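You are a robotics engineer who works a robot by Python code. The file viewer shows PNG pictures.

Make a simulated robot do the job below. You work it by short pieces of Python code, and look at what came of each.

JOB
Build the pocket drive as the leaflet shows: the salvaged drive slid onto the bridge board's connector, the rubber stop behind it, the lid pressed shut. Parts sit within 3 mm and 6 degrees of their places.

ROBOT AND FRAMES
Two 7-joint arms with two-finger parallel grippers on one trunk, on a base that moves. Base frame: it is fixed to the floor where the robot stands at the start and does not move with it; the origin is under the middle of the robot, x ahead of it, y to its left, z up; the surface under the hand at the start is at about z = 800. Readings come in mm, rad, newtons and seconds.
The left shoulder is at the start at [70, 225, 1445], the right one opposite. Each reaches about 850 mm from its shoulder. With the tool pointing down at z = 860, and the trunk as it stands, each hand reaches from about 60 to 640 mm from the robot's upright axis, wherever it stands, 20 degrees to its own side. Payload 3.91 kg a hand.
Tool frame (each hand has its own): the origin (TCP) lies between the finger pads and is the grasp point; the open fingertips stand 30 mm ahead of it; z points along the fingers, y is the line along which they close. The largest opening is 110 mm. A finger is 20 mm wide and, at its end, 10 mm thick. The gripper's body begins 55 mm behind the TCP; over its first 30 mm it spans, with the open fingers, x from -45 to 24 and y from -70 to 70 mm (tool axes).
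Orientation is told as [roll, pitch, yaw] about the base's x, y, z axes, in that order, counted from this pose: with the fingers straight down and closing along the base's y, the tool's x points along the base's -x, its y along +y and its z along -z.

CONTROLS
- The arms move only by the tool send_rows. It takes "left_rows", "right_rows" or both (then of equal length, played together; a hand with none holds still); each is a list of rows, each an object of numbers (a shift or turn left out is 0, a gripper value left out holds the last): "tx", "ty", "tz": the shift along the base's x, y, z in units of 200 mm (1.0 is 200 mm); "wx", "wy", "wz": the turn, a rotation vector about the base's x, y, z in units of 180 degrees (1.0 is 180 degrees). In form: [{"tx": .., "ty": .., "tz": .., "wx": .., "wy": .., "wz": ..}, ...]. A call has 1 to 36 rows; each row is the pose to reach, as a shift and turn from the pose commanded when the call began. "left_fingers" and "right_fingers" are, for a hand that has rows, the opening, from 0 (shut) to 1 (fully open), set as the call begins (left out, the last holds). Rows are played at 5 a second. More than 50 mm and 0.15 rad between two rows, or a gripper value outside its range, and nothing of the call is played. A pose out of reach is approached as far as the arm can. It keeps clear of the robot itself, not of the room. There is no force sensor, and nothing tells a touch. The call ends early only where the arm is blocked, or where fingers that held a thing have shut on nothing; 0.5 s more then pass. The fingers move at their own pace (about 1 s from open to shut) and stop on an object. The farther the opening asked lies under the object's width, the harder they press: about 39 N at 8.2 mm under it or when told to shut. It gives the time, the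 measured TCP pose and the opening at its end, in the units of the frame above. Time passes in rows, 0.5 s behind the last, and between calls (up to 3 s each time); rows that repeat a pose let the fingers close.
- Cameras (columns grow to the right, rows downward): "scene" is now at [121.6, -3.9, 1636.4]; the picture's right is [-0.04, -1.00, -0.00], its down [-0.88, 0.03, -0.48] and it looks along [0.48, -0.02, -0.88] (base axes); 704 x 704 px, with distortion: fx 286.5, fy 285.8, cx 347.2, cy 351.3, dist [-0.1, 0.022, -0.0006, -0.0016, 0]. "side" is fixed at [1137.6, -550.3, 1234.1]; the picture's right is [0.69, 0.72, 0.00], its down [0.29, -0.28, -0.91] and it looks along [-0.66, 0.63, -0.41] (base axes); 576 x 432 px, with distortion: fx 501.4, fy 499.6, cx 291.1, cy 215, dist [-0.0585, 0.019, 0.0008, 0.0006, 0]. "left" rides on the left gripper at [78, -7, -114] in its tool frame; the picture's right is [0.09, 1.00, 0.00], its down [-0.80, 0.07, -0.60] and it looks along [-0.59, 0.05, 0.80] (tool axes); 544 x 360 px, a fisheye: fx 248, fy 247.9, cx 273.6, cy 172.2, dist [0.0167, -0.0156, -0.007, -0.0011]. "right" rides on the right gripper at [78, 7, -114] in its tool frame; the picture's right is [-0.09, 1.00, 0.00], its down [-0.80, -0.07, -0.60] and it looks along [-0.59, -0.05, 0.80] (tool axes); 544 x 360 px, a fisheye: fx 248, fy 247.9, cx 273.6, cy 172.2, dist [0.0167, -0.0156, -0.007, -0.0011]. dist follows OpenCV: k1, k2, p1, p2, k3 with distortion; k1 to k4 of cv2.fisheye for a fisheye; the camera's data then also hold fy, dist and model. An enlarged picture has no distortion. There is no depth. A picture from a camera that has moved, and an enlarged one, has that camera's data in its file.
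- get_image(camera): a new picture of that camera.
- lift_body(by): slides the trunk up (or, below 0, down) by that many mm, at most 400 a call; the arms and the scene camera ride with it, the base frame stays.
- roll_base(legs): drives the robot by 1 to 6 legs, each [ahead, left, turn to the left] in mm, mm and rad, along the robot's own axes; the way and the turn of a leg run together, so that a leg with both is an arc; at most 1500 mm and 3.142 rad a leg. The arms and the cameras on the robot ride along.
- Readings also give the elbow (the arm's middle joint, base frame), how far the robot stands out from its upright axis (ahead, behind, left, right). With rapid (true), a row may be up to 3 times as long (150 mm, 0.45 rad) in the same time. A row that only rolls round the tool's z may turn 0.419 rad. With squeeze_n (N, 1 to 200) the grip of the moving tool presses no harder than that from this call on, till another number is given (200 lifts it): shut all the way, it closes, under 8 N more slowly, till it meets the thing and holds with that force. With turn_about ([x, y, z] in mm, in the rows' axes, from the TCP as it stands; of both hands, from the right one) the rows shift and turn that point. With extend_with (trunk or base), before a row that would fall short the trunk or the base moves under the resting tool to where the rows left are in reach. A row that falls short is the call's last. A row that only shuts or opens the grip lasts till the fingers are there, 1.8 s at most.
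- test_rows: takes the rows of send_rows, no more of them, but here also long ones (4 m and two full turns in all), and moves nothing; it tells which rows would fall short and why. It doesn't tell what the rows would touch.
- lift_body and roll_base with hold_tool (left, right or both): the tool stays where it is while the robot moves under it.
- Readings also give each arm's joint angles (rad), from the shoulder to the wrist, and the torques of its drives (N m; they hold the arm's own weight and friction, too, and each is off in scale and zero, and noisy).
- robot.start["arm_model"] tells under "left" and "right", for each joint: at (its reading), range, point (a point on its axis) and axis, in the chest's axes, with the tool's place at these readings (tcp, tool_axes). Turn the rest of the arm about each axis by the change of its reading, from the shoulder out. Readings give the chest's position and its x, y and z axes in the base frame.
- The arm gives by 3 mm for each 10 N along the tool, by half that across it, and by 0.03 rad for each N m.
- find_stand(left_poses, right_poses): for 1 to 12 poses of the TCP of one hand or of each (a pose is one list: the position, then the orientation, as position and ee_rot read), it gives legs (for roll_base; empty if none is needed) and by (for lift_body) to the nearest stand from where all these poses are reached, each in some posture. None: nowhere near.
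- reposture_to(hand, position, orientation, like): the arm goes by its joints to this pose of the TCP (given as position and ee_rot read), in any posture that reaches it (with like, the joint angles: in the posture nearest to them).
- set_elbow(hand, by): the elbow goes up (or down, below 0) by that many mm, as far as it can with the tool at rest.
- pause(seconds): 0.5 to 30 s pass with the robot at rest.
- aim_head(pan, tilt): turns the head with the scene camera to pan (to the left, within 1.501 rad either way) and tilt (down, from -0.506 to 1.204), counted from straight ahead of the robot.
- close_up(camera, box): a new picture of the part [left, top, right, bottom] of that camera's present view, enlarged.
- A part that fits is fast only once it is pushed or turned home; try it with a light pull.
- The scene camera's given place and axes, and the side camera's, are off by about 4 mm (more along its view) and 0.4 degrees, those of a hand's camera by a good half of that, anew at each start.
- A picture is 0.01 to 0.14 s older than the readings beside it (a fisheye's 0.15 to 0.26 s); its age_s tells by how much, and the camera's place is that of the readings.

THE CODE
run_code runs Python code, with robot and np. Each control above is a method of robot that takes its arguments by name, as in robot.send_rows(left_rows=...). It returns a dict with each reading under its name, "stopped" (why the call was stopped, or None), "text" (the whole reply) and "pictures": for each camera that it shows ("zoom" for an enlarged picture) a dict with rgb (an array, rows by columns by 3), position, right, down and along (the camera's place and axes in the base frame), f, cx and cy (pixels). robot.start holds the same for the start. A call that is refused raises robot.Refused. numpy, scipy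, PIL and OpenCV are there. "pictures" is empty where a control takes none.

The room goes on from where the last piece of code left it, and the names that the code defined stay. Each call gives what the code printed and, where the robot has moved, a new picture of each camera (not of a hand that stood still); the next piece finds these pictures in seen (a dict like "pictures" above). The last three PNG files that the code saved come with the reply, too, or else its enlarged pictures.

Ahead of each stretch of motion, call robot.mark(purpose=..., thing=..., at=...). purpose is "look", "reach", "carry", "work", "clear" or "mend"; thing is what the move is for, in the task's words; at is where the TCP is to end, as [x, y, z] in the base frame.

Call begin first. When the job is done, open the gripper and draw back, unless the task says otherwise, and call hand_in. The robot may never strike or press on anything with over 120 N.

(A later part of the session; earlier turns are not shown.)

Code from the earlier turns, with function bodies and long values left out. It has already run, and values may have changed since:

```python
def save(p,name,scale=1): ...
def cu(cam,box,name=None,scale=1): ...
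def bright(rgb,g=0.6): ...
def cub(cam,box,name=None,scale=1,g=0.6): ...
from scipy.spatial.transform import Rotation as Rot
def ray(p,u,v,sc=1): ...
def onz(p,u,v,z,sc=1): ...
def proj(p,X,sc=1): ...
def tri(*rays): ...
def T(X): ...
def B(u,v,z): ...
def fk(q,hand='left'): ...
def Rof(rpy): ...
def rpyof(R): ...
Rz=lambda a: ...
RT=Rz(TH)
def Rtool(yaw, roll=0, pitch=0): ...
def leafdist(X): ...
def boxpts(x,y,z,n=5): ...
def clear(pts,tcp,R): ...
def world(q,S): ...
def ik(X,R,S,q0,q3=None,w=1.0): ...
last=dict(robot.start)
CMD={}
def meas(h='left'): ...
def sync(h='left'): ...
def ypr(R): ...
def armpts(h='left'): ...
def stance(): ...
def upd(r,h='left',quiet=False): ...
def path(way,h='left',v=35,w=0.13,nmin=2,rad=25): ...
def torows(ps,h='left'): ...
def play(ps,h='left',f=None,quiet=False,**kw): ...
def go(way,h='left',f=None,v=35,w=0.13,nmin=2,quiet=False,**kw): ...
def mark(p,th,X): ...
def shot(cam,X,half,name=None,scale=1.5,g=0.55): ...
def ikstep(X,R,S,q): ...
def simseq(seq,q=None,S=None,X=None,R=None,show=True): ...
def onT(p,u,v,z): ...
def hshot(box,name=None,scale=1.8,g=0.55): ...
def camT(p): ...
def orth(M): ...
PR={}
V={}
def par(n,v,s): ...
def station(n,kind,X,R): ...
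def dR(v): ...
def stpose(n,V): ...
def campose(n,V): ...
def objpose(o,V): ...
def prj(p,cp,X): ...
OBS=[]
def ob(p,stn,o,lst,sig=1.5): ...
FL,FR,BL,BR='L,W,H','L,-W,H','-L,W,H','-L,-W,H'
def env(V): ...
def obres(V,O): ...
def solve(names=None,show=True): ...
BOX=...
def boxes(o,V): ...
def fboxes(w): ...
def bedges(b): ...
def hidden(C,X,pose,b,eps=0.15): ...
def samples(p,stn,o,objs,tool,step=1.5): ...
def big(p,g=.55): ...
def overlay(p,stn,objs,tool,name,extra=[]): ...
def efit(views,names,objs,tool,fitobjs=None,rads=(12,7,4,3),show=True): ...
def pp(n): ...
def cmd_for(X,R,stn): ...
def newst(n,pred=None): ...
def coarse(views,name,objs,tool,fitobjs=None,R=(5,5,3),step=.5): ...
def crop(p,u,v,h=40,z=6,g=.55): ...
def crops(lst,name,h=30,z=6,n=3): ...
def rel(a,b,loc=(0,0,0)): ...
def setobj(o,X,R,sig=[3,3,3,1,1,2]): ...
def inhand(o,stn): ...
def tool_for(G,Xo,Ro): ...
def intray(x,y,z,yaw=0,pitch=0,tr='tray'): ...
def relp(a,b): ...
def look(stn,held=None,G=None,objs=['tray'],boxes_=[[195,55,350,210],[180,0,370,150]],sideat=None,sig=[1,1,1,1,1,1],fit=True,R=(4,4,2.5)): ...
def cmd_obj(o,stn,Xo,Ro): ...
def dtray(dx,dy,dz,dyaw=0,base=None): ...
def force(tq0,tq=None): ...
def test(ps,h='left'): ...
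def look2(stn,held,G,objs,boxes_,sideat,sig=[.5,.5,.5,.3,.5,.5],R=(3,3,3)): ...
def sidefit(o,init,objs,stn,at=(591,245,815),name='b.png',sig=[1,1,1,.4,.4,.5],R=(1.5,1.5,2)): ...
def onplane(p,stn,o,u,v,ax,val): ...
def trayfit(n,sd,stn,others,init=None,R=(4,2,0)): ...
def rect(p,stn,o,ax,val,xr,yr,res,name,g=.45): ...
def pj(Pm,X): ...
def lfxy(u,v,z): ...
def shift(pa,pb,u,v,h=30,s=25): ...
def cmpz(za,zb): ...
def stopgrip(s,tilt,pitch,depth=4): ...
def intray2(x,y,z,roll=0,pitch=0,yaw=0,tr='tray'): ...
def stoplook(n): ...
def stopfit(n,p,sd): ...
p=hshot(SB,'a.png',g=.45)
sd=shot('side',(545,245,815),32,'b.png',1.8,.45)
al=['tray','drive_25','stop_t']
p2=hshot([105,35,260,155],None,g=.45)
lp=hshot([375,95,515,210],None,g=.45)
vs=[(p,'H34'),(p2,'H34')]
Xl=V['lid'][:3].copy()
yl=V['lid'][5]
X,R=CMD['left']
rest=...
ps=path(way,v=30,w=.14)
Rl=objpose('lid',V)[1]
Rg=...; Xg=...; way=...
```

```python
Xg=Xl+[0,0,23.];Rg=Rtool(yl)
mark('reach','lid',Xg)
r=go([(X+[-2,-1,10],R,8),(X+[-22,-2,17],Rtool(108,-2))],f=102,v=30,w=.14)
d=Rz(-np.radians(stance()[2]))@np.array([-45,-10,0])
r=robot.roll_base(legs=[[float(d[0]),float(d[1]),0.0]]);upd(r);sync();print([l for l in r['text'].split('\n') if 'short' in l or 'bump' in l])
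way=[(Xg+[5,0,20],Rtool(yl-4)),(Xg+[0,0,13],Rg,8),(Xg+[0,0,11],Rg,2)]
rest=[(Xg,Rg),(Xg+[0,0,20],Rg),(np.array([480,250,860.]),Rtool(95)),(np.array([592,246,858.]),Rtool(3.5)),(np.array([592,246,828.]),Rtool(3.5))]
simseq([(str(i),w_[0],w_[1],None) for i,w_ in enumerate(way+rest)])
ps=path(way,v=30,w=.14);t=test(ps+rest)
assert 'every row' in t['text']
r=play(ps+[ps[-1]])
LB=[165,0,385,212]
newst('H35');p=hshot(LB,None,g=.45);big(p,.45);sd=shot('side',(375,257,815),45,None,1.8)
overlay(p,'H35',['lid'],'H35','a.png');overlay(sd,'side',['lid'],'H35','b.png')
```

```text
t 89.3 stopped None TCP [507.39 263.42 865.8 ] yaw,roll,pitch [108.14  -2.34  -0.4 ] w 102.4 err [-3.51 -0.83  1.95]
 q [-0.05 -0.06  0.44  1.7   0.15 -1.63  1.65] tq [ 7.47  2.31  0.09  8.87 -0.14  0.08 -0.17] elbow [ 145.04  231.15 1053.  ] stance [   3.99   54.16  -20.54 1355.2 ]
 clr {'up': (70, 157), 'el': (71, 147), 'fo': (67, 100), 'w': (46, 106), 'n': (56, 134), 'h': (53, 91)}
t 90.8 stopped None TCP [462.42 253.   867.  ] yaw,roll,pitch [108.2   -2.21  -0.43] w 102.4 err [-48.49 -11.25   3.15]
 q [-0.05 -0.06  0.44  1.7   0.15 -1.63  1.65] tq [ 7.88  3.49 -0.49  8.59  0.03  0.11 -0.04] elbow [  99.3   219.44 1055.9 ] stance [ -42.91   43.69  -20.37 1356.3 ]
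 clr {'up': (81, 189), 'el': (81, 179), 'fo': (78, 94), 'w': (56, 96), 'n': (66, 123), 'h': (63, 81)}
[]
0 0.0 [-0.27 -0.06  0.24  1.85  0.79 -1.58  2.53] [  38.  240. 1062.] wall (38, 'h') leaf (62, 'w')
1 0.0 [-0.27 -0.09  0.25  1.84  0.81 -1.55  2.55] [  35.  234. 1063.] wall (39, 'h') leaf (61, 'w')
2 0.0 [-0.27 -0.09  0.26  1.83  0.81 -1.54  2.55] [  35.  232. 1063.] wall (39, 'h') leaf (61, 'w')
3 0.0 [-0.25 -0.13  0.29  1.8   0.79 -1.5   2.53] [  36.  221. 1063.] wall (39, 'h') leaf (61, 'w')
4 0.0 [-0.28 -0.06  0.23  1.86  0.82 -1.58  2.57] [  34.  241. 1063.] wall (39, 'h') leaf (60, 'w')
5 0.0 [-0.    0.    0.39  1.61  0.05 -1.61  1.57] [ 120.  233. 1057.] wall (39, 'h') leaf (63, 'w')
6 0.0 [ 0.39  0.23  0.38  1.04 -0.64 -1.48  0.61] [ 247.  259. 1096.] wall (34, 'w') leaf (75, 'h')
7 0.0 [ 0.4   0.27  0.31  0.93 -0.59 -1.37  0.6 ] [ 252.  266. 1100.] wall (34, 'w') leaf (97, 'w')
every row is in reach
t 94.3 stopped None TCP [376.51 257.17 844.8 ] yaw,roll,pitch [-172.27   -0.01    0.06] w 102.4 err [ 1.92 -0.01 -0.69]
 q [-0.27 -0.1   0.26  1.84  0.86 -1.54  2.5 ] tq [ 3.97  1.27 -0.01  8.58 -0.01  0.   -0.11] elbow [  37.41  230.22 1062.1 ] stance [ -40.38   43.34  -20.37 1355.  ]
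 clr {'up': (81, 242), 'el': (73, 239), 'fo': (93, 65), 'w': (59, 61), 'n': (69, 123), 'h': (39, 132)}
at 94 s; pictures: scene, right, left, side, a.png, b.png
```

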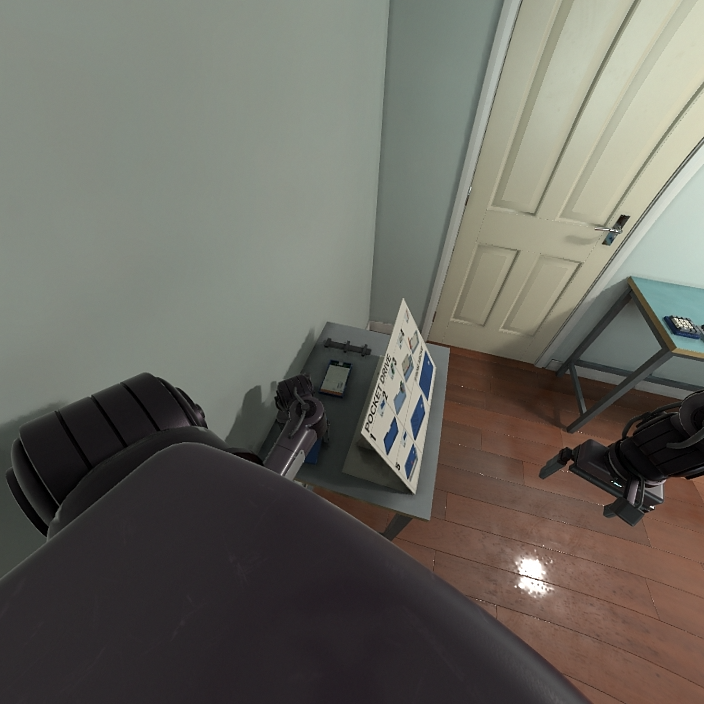

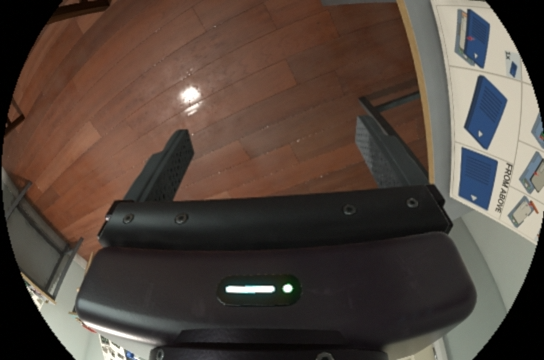

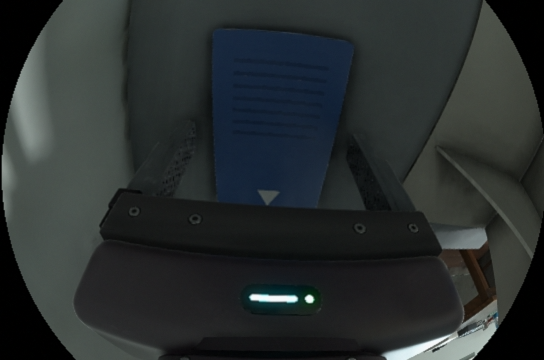

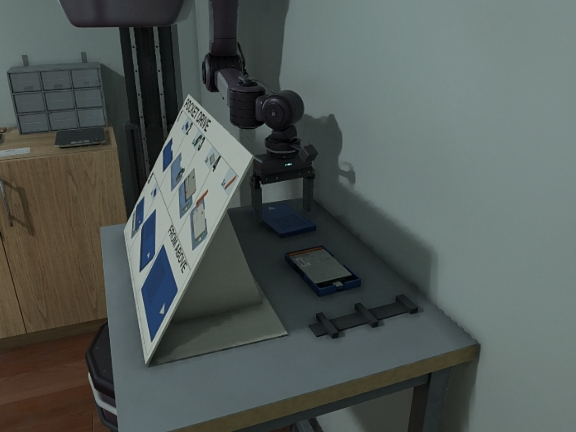

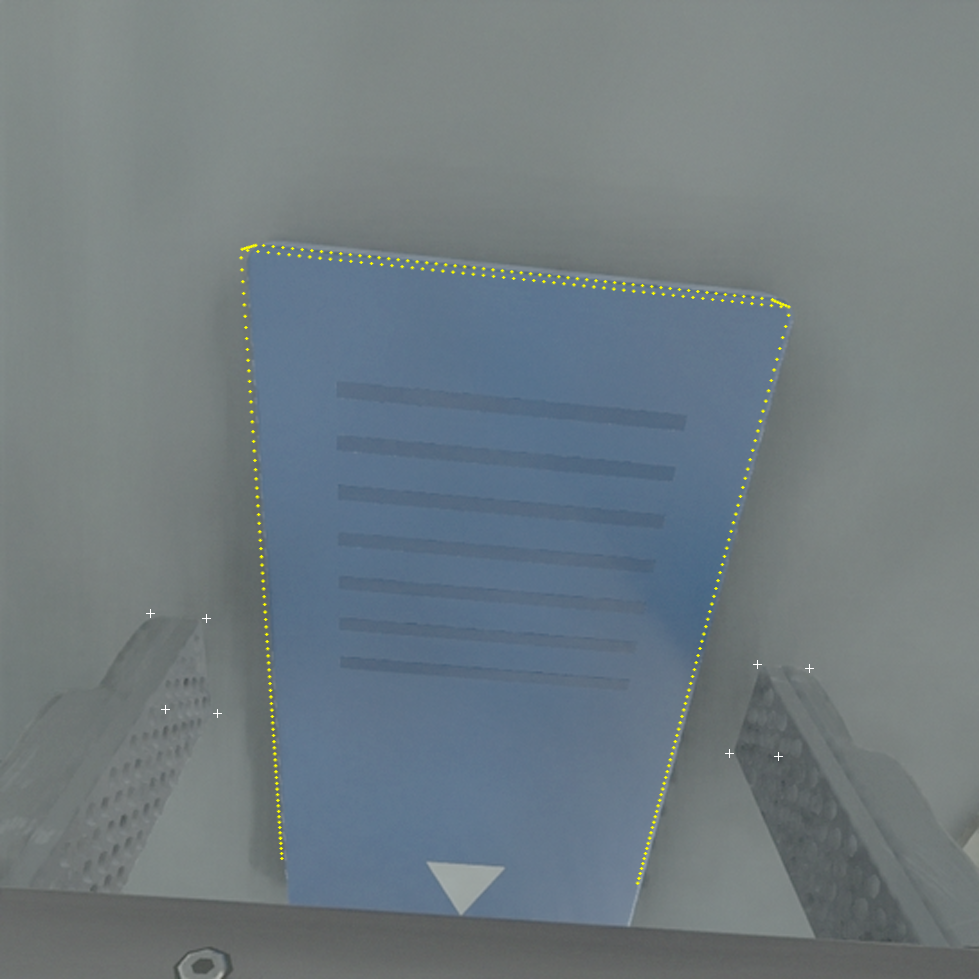

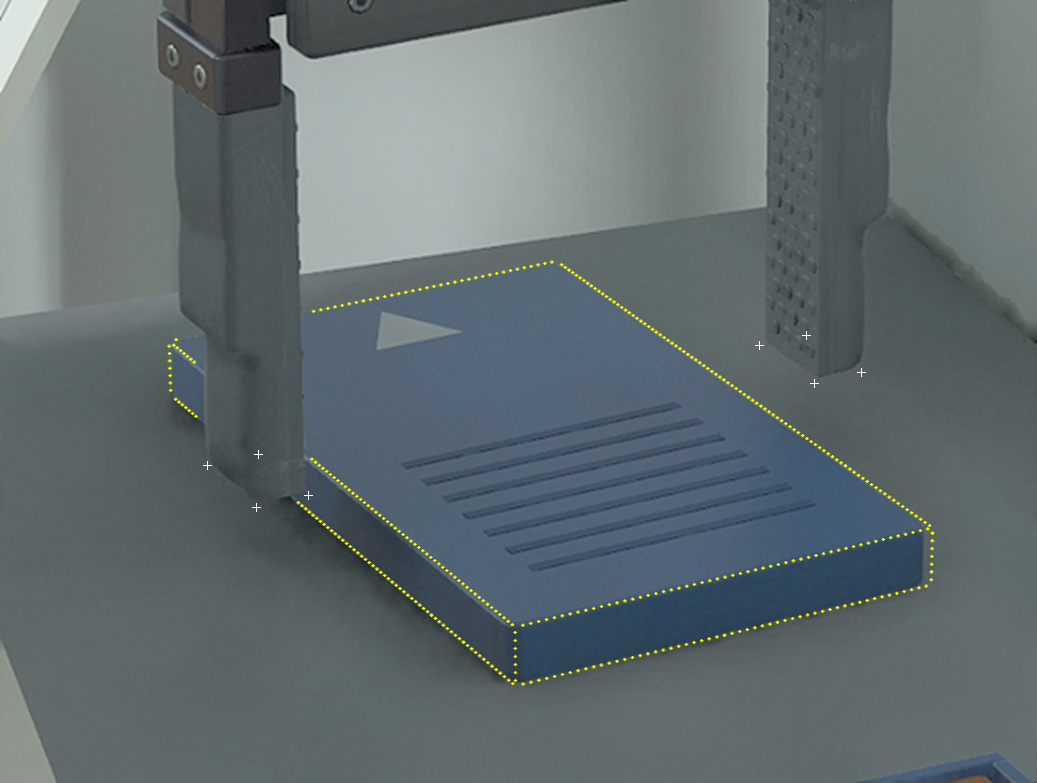

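```python
ref_sc=shot('scene',(592,246,810),28,'c.png',1.5,.45);ref_sd=shot('side',(592,246,815),48,None,1.8)
coarse([(p,'H35')],'H35',['lid'],'H35',R=(2,2,1.5));efit([(p,'H35')],['H35'],['lid'],'H35',rads=(5,3));e=rel('H35','lid',(0,0,30));print(e)
X,R=CMD['left'];X1=X+Rl@np.array([-e[0],-e[1],-7.0-e[2]]);print(X1-X);assert -12<(X1-X)[2]<-9
ps=path([(X1+[0,0,1.5],R,6),(X1,R,1.5)])
r=play(ps,f=90)
r=play([(X1,R)],f=0,squeeze_n=30)
newst('H36');p=hshot(LB,None,g=.45);big(p,.45);sd=shot('side',(375,257,815),45,None,1.8)
coarse([(p,'H36')],'H36',['lid'],'H36',R=(2,2,1.5));efit([(p,'H36')],['H36'],['lid'],'H36',rads=(5,3));e=rel('H36','lid',(0,0,30));print(e)
overlay(p,'H36',['lid'],'H36','a.png');overlay(sd,'side',['lid'],'H36','b.png')
```

```text
coarse [-1.   0.5 -0.5]
[('H35', 'lid', 393, 0.28)]
H35 [-1.16  0.58 -0.57  0.03 -0.17 -0.  ]
[-0.89 -0.47  2.74]
[-0.81 -0.58 -9.74]
t 95.3 stopped None TCP [375.68 257.59 833.9 ] yaw,roll,pitch [-172.33    0.08    0.24] w 90.2 err [ 1.91  0.99 -1.85]
 q [-0.25 -0.13  0.29  1.81  0.84 -1.51  2.48] tq [ 4.59  1.22 -0.46  8.18 -0.04  0.02 -0.06] elbow [  38.97  217.97 1062.1 ] stance [ -40.47   43.31  -20.37 1355.  ]
 clr {'up': (81, 238), 'el': (83, 234), 'fo': (103, 66), 'w': (60, 62), 'n': (69, 125), 'h': (39, 138)}
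t 96.2 stopped None TCP [375.62 257.99 834.2 ] yaw,roll,pitch [-172.33   -0.07   -0.36] w 81.6 err [ 1.85  1.39 -1.55]
 q [-0.26 -0.14  0.3   1.81  0.84 -1.5   2.47] tq [ 3.22  1.26 -0.51  8.06  0.07 -0.16 -0.06] elbow [  36.3   216.85 1065.5 ] stance [ -40.29   43.38  -20.37 1355.  ]
 clr {'up': (81, 238), 'el': (86, 234), 'fo': (106, 66), 'w': (59, 62), 'n': (69, 125), 'h': (38, 138)}
coarse [-1.5 -1.  -1. ]
[('H36', 'lid', 335, 0.25)]
H36 [-1.42 -1.01 -0.92 -0.06  0.11  0.08]
[ 0.29  0.23 -8.21]
at 96 s; pictures: scene, left, side, c.png, a.png, b.png
```

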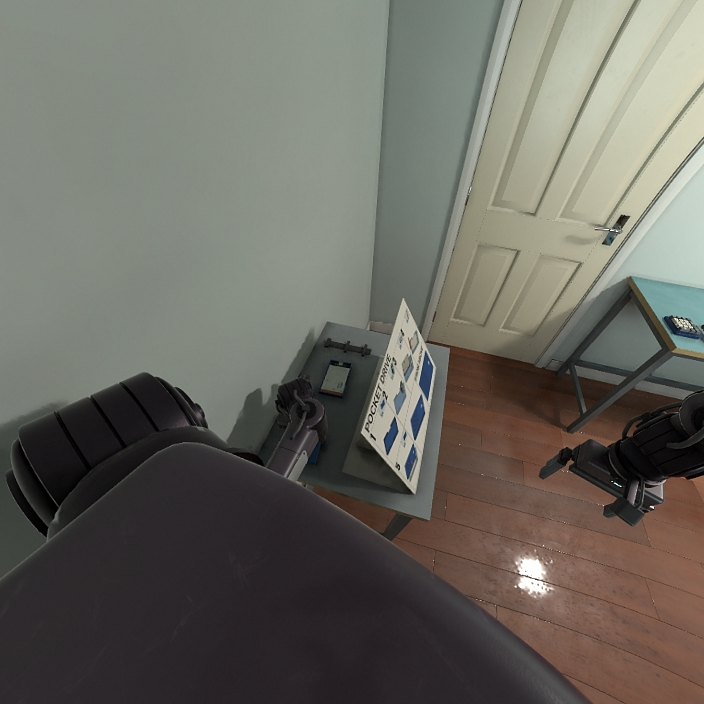

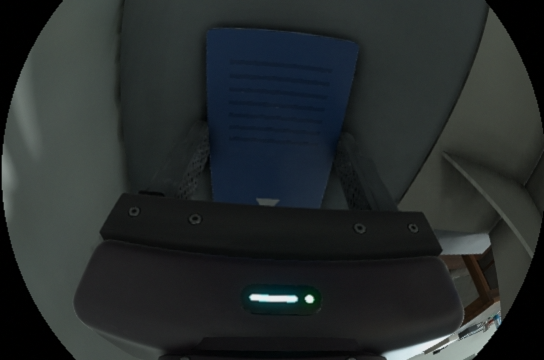

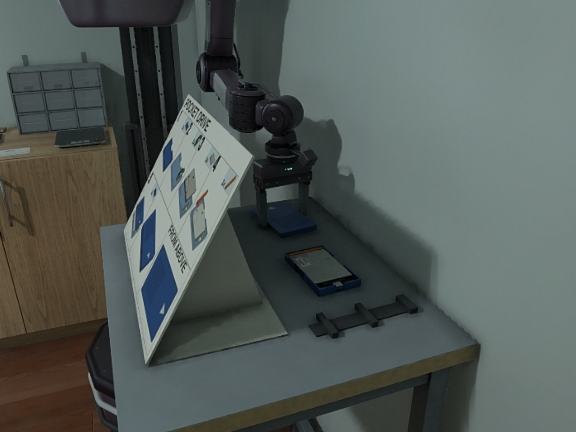

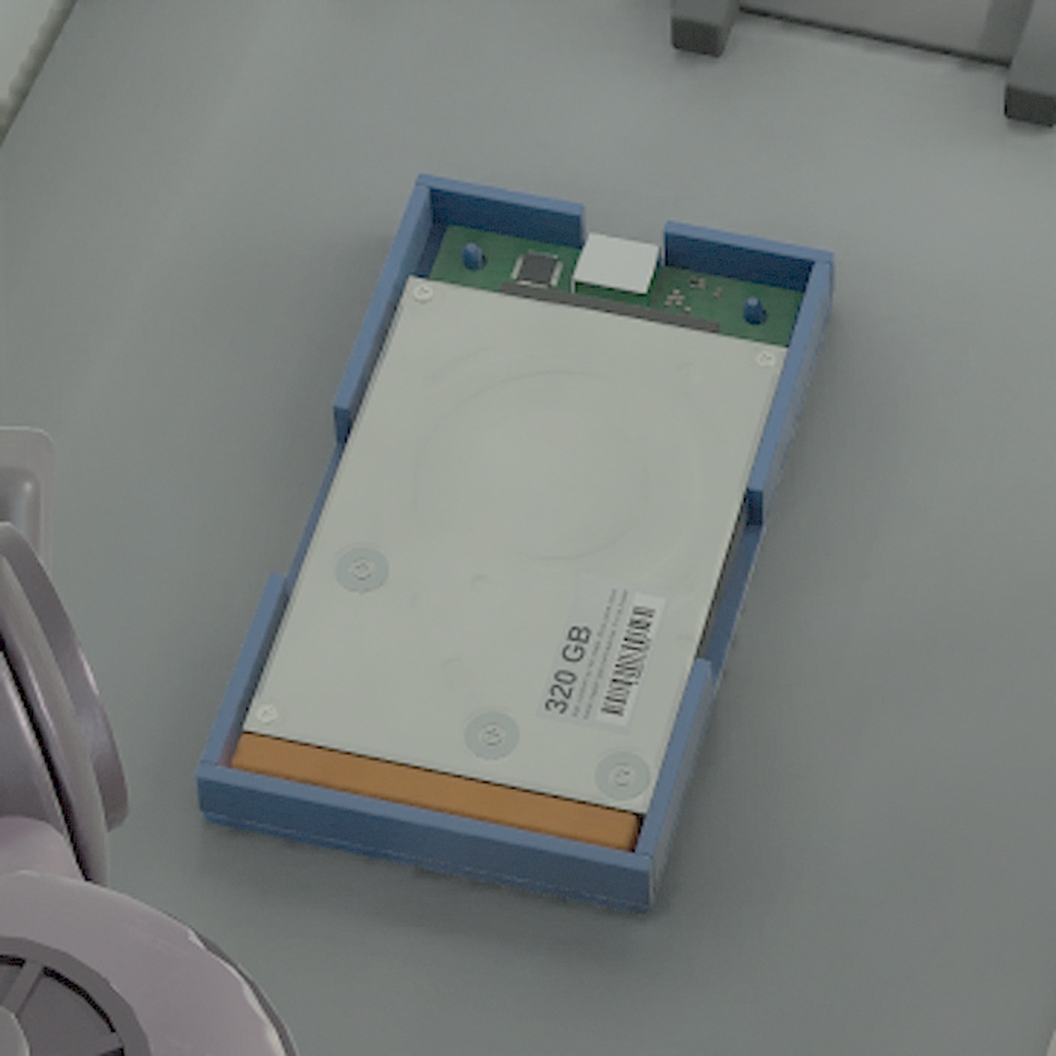

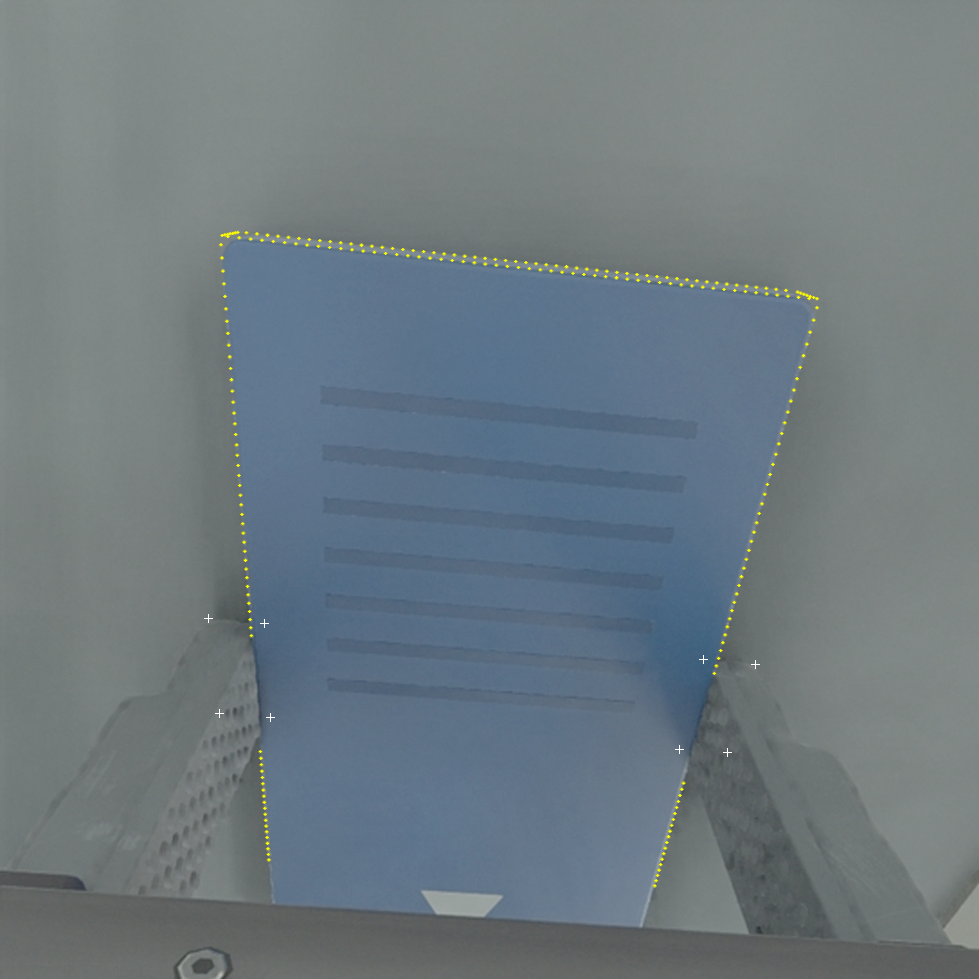

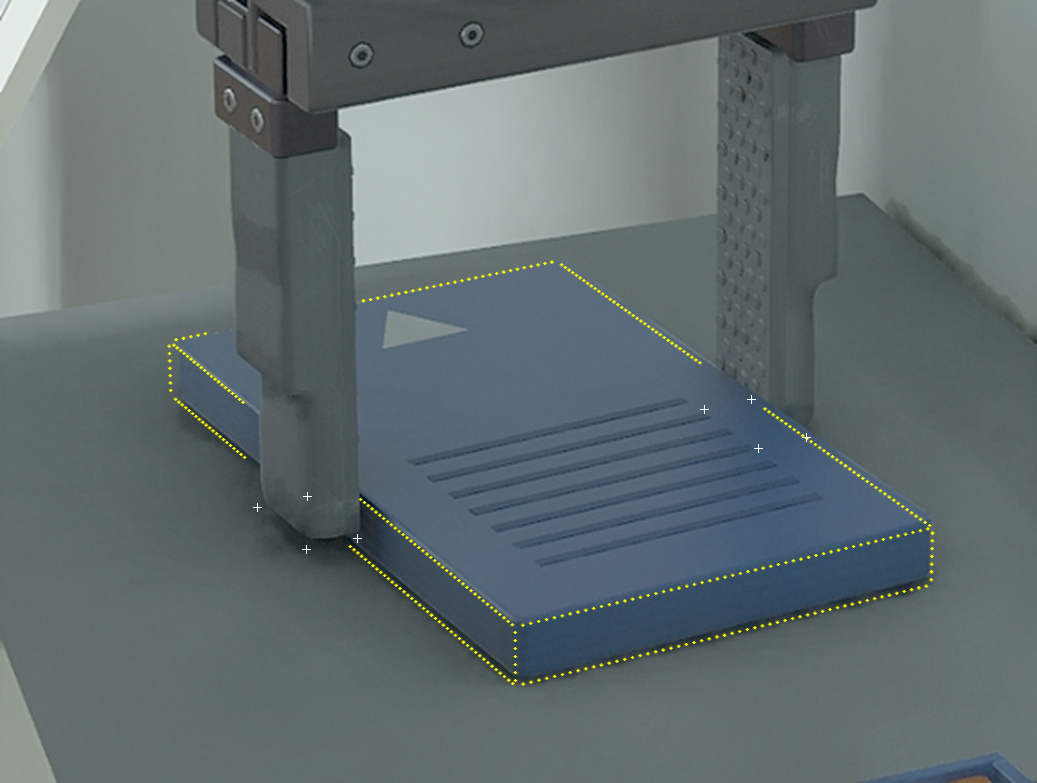

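```python
G=inhand('lid','H36');OBS[:]=[]
Xp,Rp=tool_for(G,*intray(0,0,30));print(Xp,ypr(Rp));Xp=Xp+[0,0,.5]
X,R=CMD['left']
ps=path([(X+[0,0,12],R,9),(X+[14,-2,24],Rtool(172)),((480,250,860),Rtool(95)),(Xp+[-10,0,6],Rtool(12)),(Xp+[0,0,1.5],Rp,10),(Xp,Rp,1.5)],v=30,w=.14)
print(len(ps));t=test(ps);assert 'every row' in t['text']
mark('carry','lid',Xp)
r=play(ps+[ps[-1]]*2);tq_l=last['left_joint torques']
def lidlook(n):
    newst(n);Xt,Rt=stpose(n,V);setobj('lid_'+n,Xt+Rt@G[0],Rt@G[1],[2,2,2,.4,.4,.6])
    p=hshot(LB,'c.png',g=.45);big(p,.45);sd=shot('side',(592,246,818),48,'a.png',1.8,.45);big(sd,.45);sc=shot('scene',(592,246,815),28,'b.png',1.5,.45);big(sc,.45)
    station('sc'+n,'cam',*camT(sc));return p,sd,sc
p,sd,sc=lidlook('H37');relp('lid_H37','tray')
```

```text
[592.73 246.08 851.91] [3.54 0.15 0.25]
27
left hand would fall short: row 25, 26, 27 (row 25: joint 3, 7 at its end (1 is at the shoulder); short by 4.0 mm and 0.768 rad; another posture of the arm reaches the last pose; with extend_with the robot looks for a place from which the rows are in reach)
Traceback (most recent call last):
  File "code72", line 6, in <module>
    print(len(ps));t=test(ps);assert 'every row' in t['text']
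                                     ^^^^^^^^^^^^^^^^^^^^^^^^
AssertionError
at 96 s; pictures: scene, side
```

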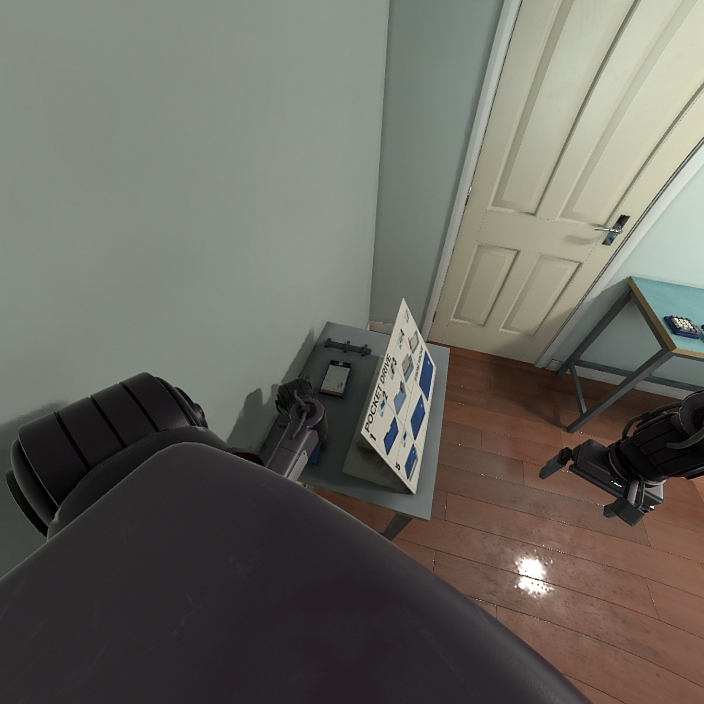

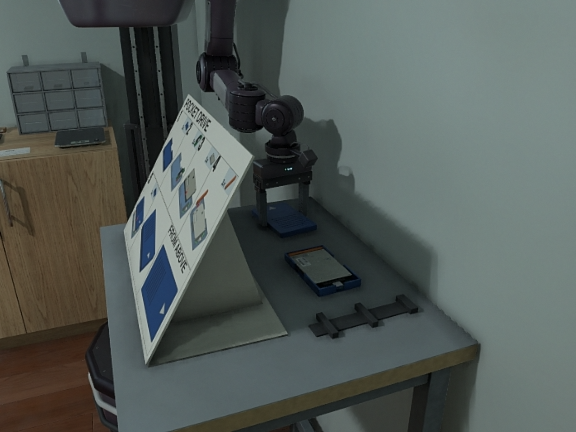

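```python
def torows(ps,h='left'):
    X0,Ra=CMD[h];rows=[];prev=np.zeros(3)
    for X,R in ps:
        d=RT@(X-X0)/200;rv=RT@Rot.from_matrix(R@Ra.T).as_rotvec()/np.pi;n=np.linalg.norm(rv)
        if n>1e-6:
            alt=rv*(n-2)/n
            if np.linalg.norm(alt-prev)<np.linalg.norm(rv-prev): rv=alt
        prev=rv
        rows.append(dict(tx=float(d[0]),ty=float(d[1]),tz=float(d[2]),wx=float(rv[0]),wy=float(rv[1]),wz=float(rv[2])))
    return rows
def lidlook(n):
    newst(n);Xt,Rt=stpose(n,V);setobj('lid_'+n,Xt+Rt@G[0],Rt@G[1],[2,2,2,.4,.4,.6])
    p=hshot(LB,'c.png',g=.45);big(p,.45);sd=shot('side',(592,246,818),48,'a.png',1.8,.45);big(sd,.45);sc=shot('scene',(592,246,815),28,'b.png',1.5,.45);big(sc,.45)
    station('sc'+n,'cam',*camT(sc));return p,sd,sc
print([round(a['wz'],3) for a in torows(ps)]);t=test(ps);assert 'every row' in t['text']
mark('carry','lid',Xp)
r=play(ps+[ps[-1]]*2);tq_l=last['left_joint torques']
p,sd,sc=lidlook('H37');relp('lid_H37','tray')
```

```text
[0.0, -0.0, -0.044, -0.088, -0.132, -0.176, -0.22, -0.264, -0.308, -0.352, -0.395, -0.439, -0.483, -0.527, -0.571, -0.615, -0.659, -0.703, -0.747, -0.79, -0.834, -0.878, -0.922, -0.966, -1.009, -1.023, -1.023]
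every row is in reach
t 102.9 stopped None TCP [594.4  246.04 851.7 ] yaw,roll,pitch [3.23 0.26 0.42] w 81.5 err [ 1.66 -0.04 -0.71]
 q [ 0.38  0.24  0.38  1.04 -0.63 -1.47  0.6 ] tq [13.23  5.75  0.74  8.63 -0.08 -0.12 -0.07] elbow [ 247.88  259.25 1094.3 ] stance [ -38.05   44.76  -20.37 1356.2 ]
 clr {'up': (51, 121), 'el': (41, 111), 'fo': (35, 122), 'w': (31, 101), 'n': (80, 111), 'h': (52, 120)}
lid_H37 in tray [ 1.6  -0.1  29.79] [ 0.12  0.16 -0.3 ]
at 103 s; pictures: scene, left, side, c.png, a.png, b.png
```

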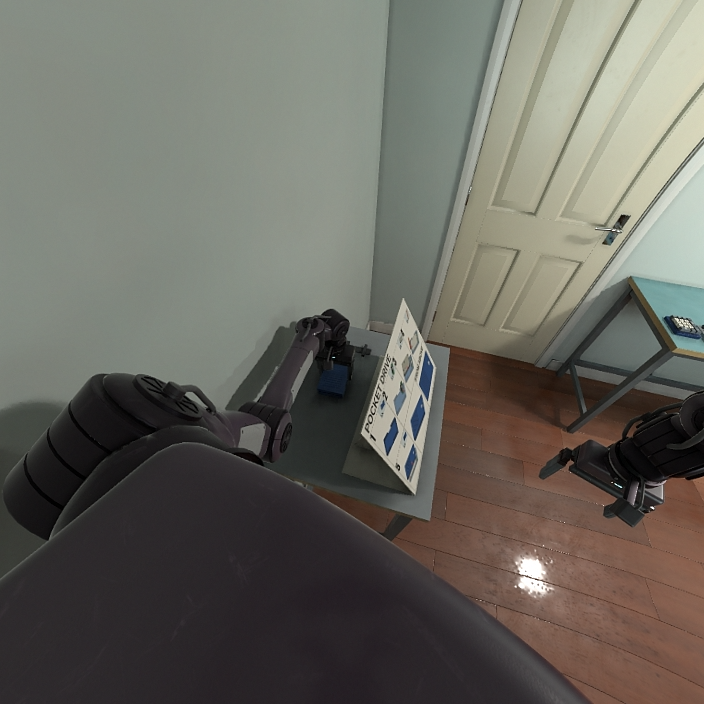

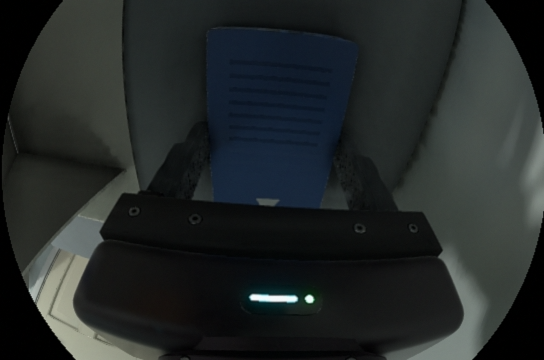

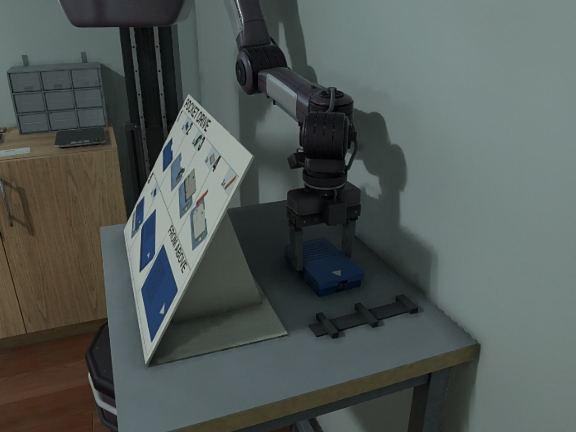

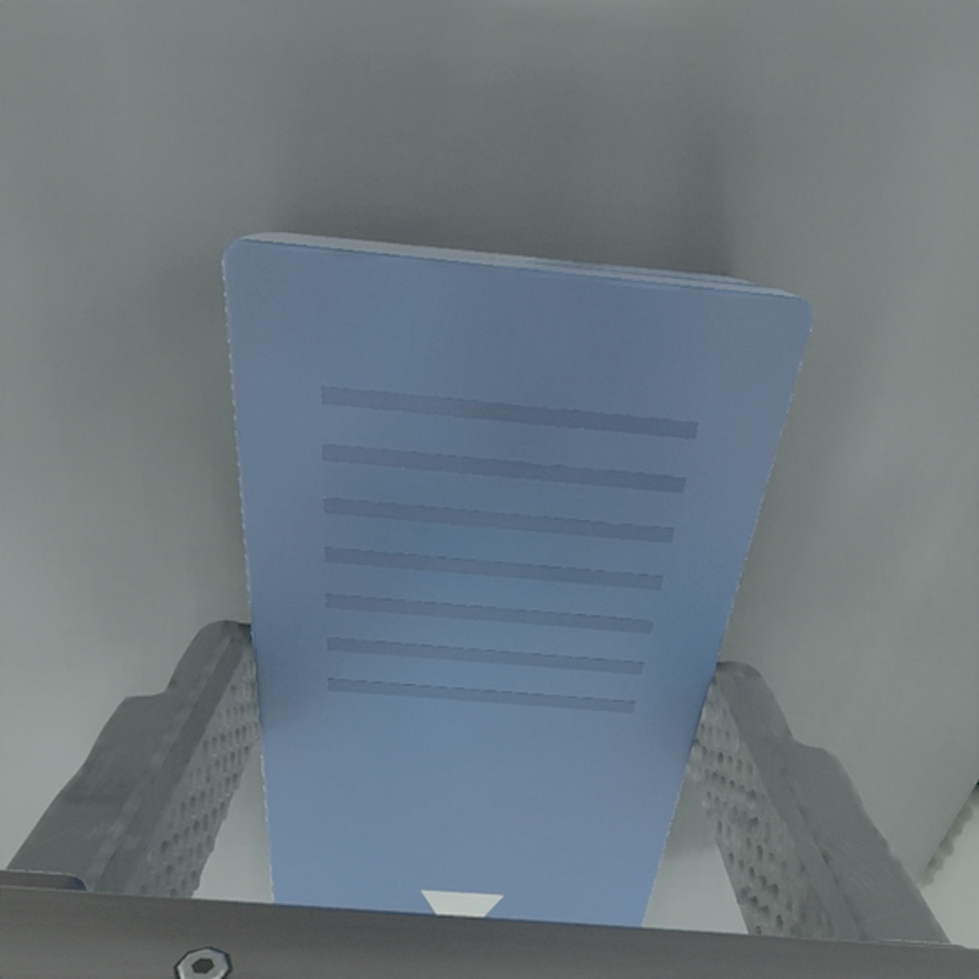

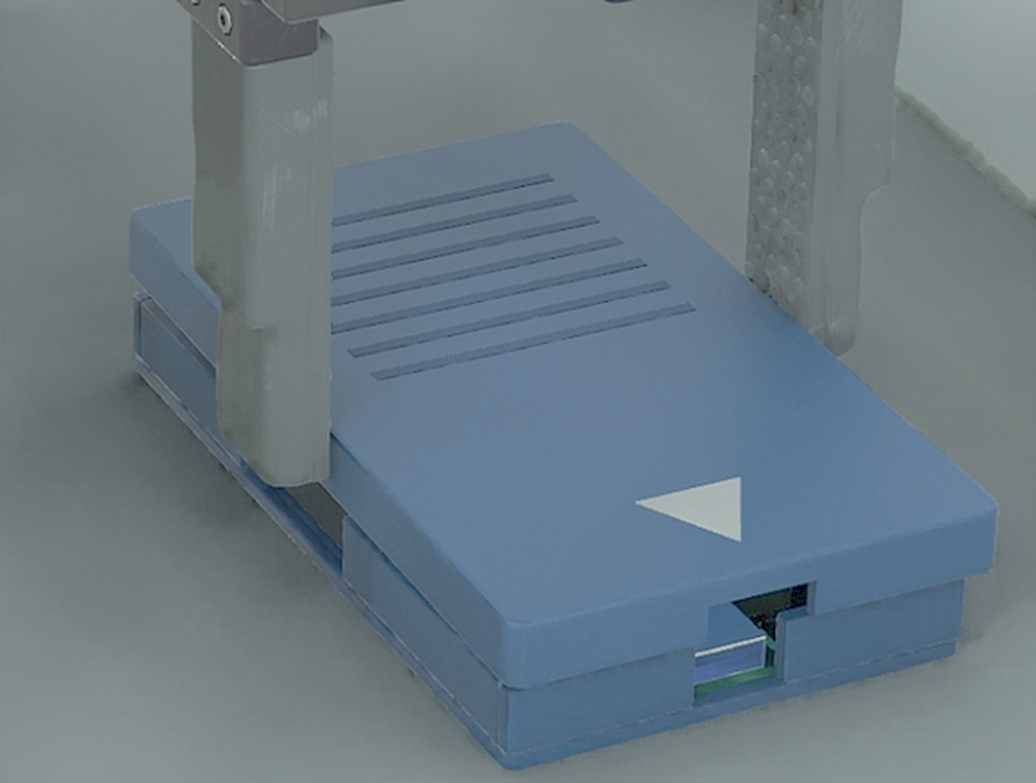

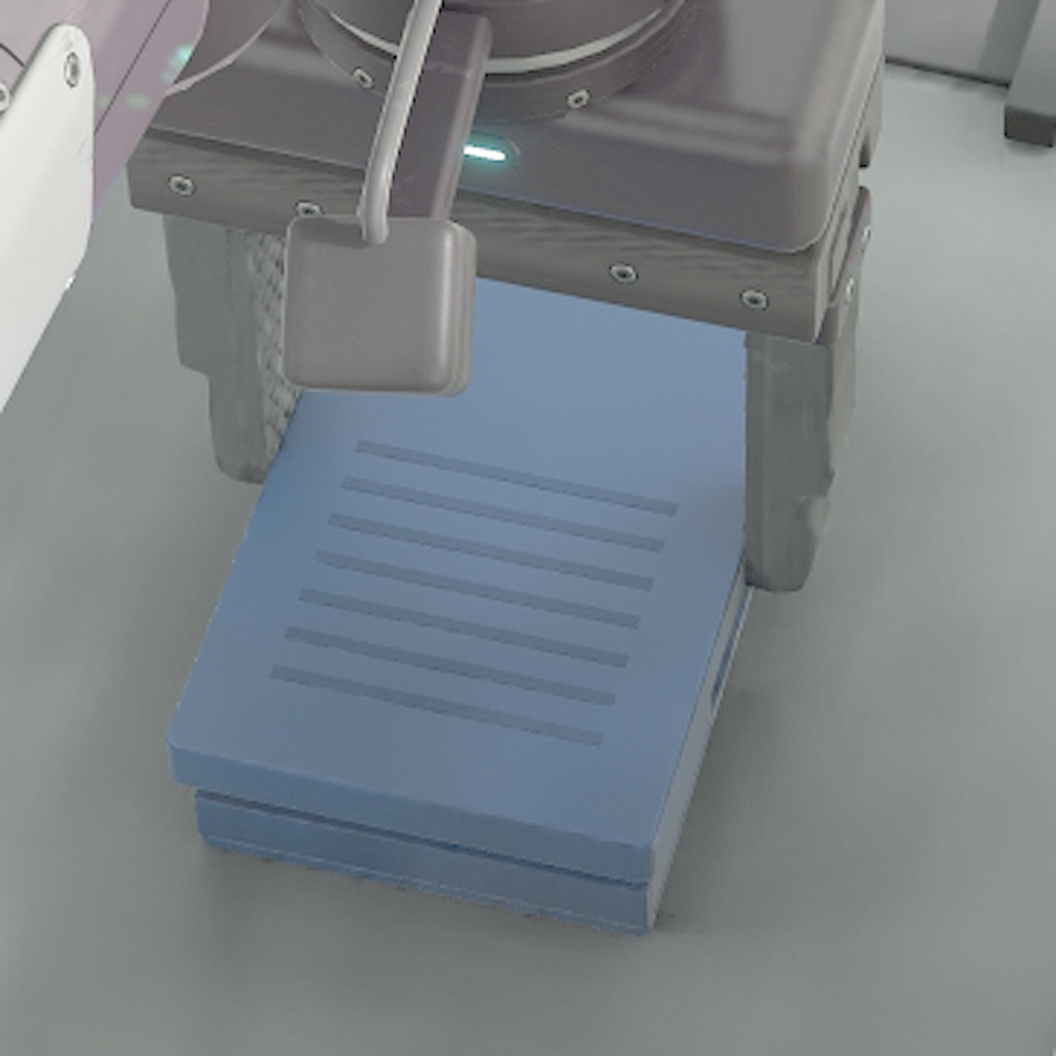

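```python
print([onplane(p,'H37','lid_H37',u,v,2,0) for u,v in [(321,386),(321,403),(697,422),(696,439),(328,678),(328,690),(635,702),(633,712),(421,890),(503,895)]])
crops([(sd,635,502),(sd,741,476),(sd,741,542),(sd,549,177),(sd,692,307),(sd,374,376),(sc,273,671),(sc,601,739),(sc,357,446),(sc,676,509),(sc,196,799),(sc,647,890),(sd,815,598),(sd,709,622),(sd,780,635),(sd,505,688)],'a.png',h=30,z=5,n=4)
```

```text
[array([-51.84, -27.96,   0.  ]), array([-49.54, -28.01,   0.  ]), array([-51.93,  27.96,   0.  ]), array([-49.56,  28.38,   0.  ]), array([ -3.89, -27.79,   0.  ]), array([ -1.44, -27.83,   0.  ]), array([-3.96, 28.08,  0.  ]), array([-1.85, 28.13,  0.  ]), array([45.7 , -8.76,  0.  ]), array([45.57,  8.97,  0.  ])]
at 103 s; pictures: a.png
```

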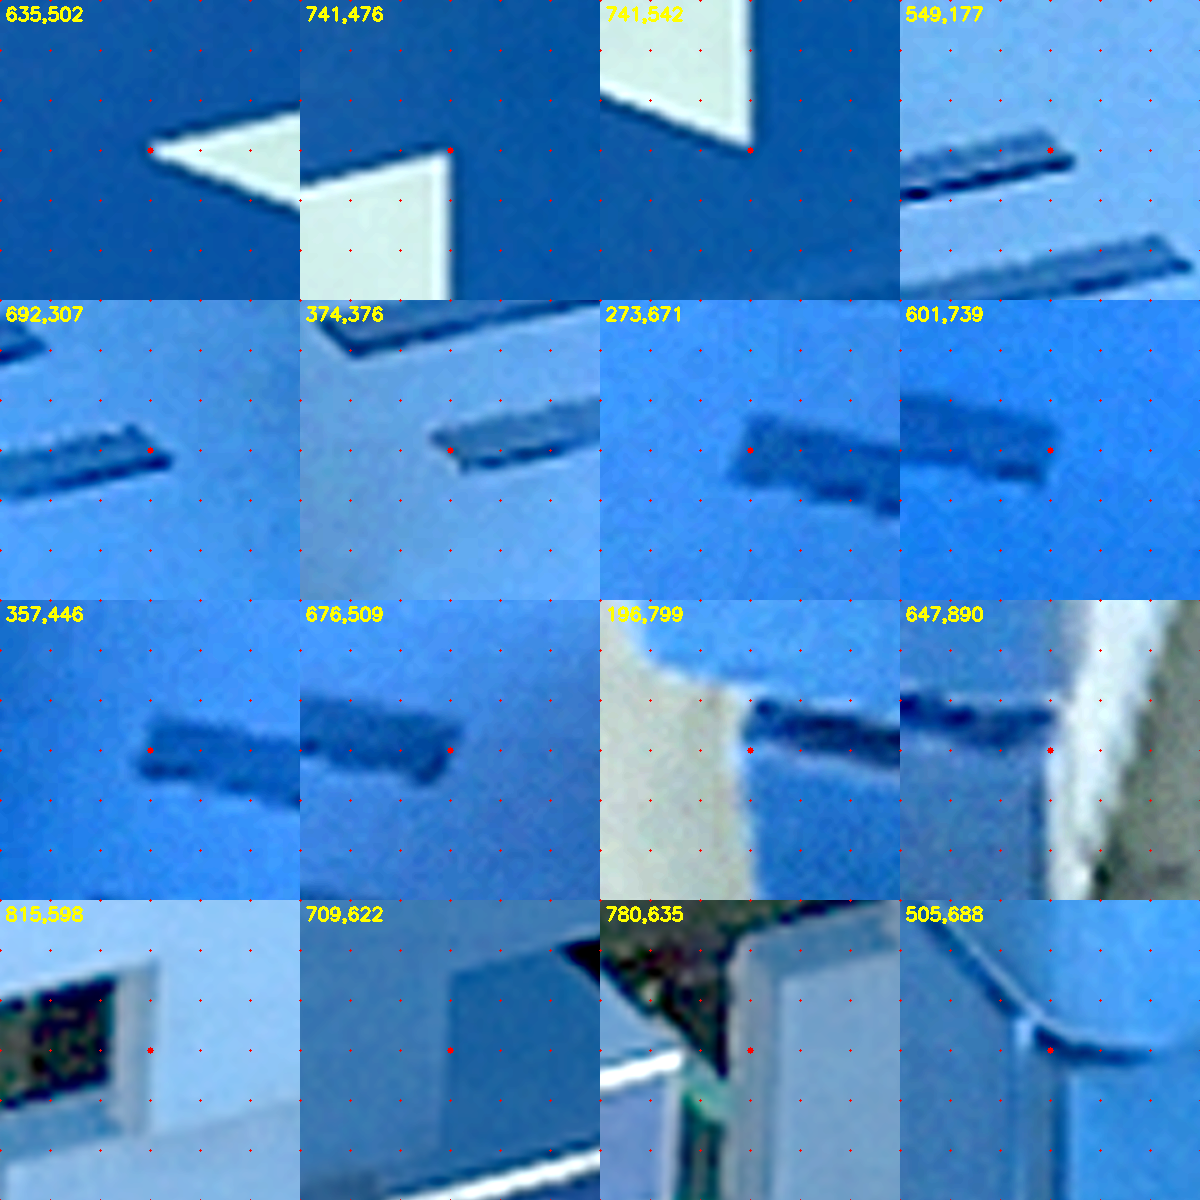

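```python
par('s0',-50.7,1);par('sy',28,.5);par('ln',8.8,1);par('lz',5,2)
BOX['lid']=['-ll,ll,-lw,lw,-lh,0']+[f's0+{8*k}-1.2,s0+{8*k}+1.2,-sy,sy,-0.2,0.2' for k in range(7)]
_samples=samples
def samples(p,stn,o,objs,tool,step=1.5):
    Ls,Ds=_samples(p,stn,o,objs,tool,step)
    if o.startswith('lid'):
        k=~((np.abs(Ls[:,0])>65)&(np.abs(Ls[:,1])>37))&~(np.abs(Ls[:,2]+.2)<.01);Ls,Ds=Ls[k],Ds[k]
    if o.startswith('tray'):
        k=Ls[:,2]>1;Ls,Ds=Ls[k],Ds[k]
    if tool and p.get('cam')=='scene' and len(Ls):
        po=objpose(o,V);k=~hidden(campose(stn,V)[0],Ls@po[1].T+po[0],stpose(tool,V),np.array([[30,106],[-24,10],[-145,-100.]]));Ls,Ds=Ls[k],Ds[k]
    return Ls,Ds
station('scref','cam',*camT(ref_sc));big(ref_sc,.45)
ob(ref_sc,'scref','tray',[(BL,196,776),(BR,650,866),(FL,419,173),(FR,833,252)],3)
solve(['scref'],show=False);OBS[:]=[]
PR['tray']=(V['tray'].copy(),np.array([.3,.3,.02,.01,.01,.2]))
al=['tray','drive_25','stop_t']
efit([(ref_sc,'scref'),(ref_sd,'side')],['scref','tray'],al,None,rads=(5,3))
SCO=V['scref'].copy()
def lidfit(n,p,sd,sc,dims=[],R=(2,2,2)):
    s='sc'+n;o='lid_'+n;al=['tray',o]
    V[s]=SCO.copy();PR[s]=(SCO.copy(),np.array([2,2,2,.1,.1,.1]))
    coarse([(sc,s)],s,al,n,fitobjs=['tray'],R=(4,4,0),step=.25);efit([(sc,s)],[s],al,n,fitobjs=['tray'],rads=(4,3),show=False)
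    vs=[(sd,'side'),(sc,s)]
    coarse(vs,o,al,n,fitobjs=[o],R=R,step=.25);efit(vs,[o]+dims,al,n,fitobjs=[o],rads=(4,3),show=bool(dims))
    efit(vs,[o,s],al,n,rads=(3,),show=False);relp(o,'tray')
    overlay(sd,'side',al,n,'a.png');overlay(sc,s,al,n,'b.png')
ob(sd,'side','lid_H37',[('bx,-by,0',634,502),('bx,by,0',741,476),('ax,0,0',741.5,543),('ll,ln,-lz',817,580),('ll,-ln,-lz',709,606.5)],1)
lidfit('H37',p,sd,sc,['ll','lw','lh','s0','sy','ax','bx','by','ln','lz'])
```

```text
rms 0.42 bad []
[('scref', 'tray', 1153, 0.5), ('scref', 'drive_25', 218, 0.29), ('scref', 'stop_t', 76, 0.57), ('side', 'tray', 1040, 0.53), ('side', 'drive_25', 271, 0.25), ('side', 'stop_t', 72, 1.0)]
scref [ 6.15 -5.09 -1.05  0.26  0.38  0.11]
tray [592.35 245.9  800.13   0.01   0.01   3.55]
coarse [-0.25  0.75  0.  ]
[('scH37', 'tray', 279, 0.82)]
coarse [ 0.25  1.   -1.  ]
[('side', 'lid_H37', 1095, 0.71), ('scH37', 'lid_H37', 911, 0.68)]
lid_H37 [594.06 247.09 828.7    0.06   0.55   3.09]
ll [69.39]
lw [41.]
lh [11.]
s0 [-50.7]
sy [28.]
ax [62.56]
bx [46.11]
by [9.07]
ln [8.99]
lz [4.68]
[('side', 'tray', 376, 0.75), ('side', 'lid_H37', 1103, 0.74), ('scH37', 'tray', 345, 0.65), ('scH37', 'lid_H37', 892, 0.62)]
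lid_H37 in tray [ 1.79  1.09 28.59] [ 0.06  0.53 -0.49]
at 103 s; pictures: a.png, b.png
```

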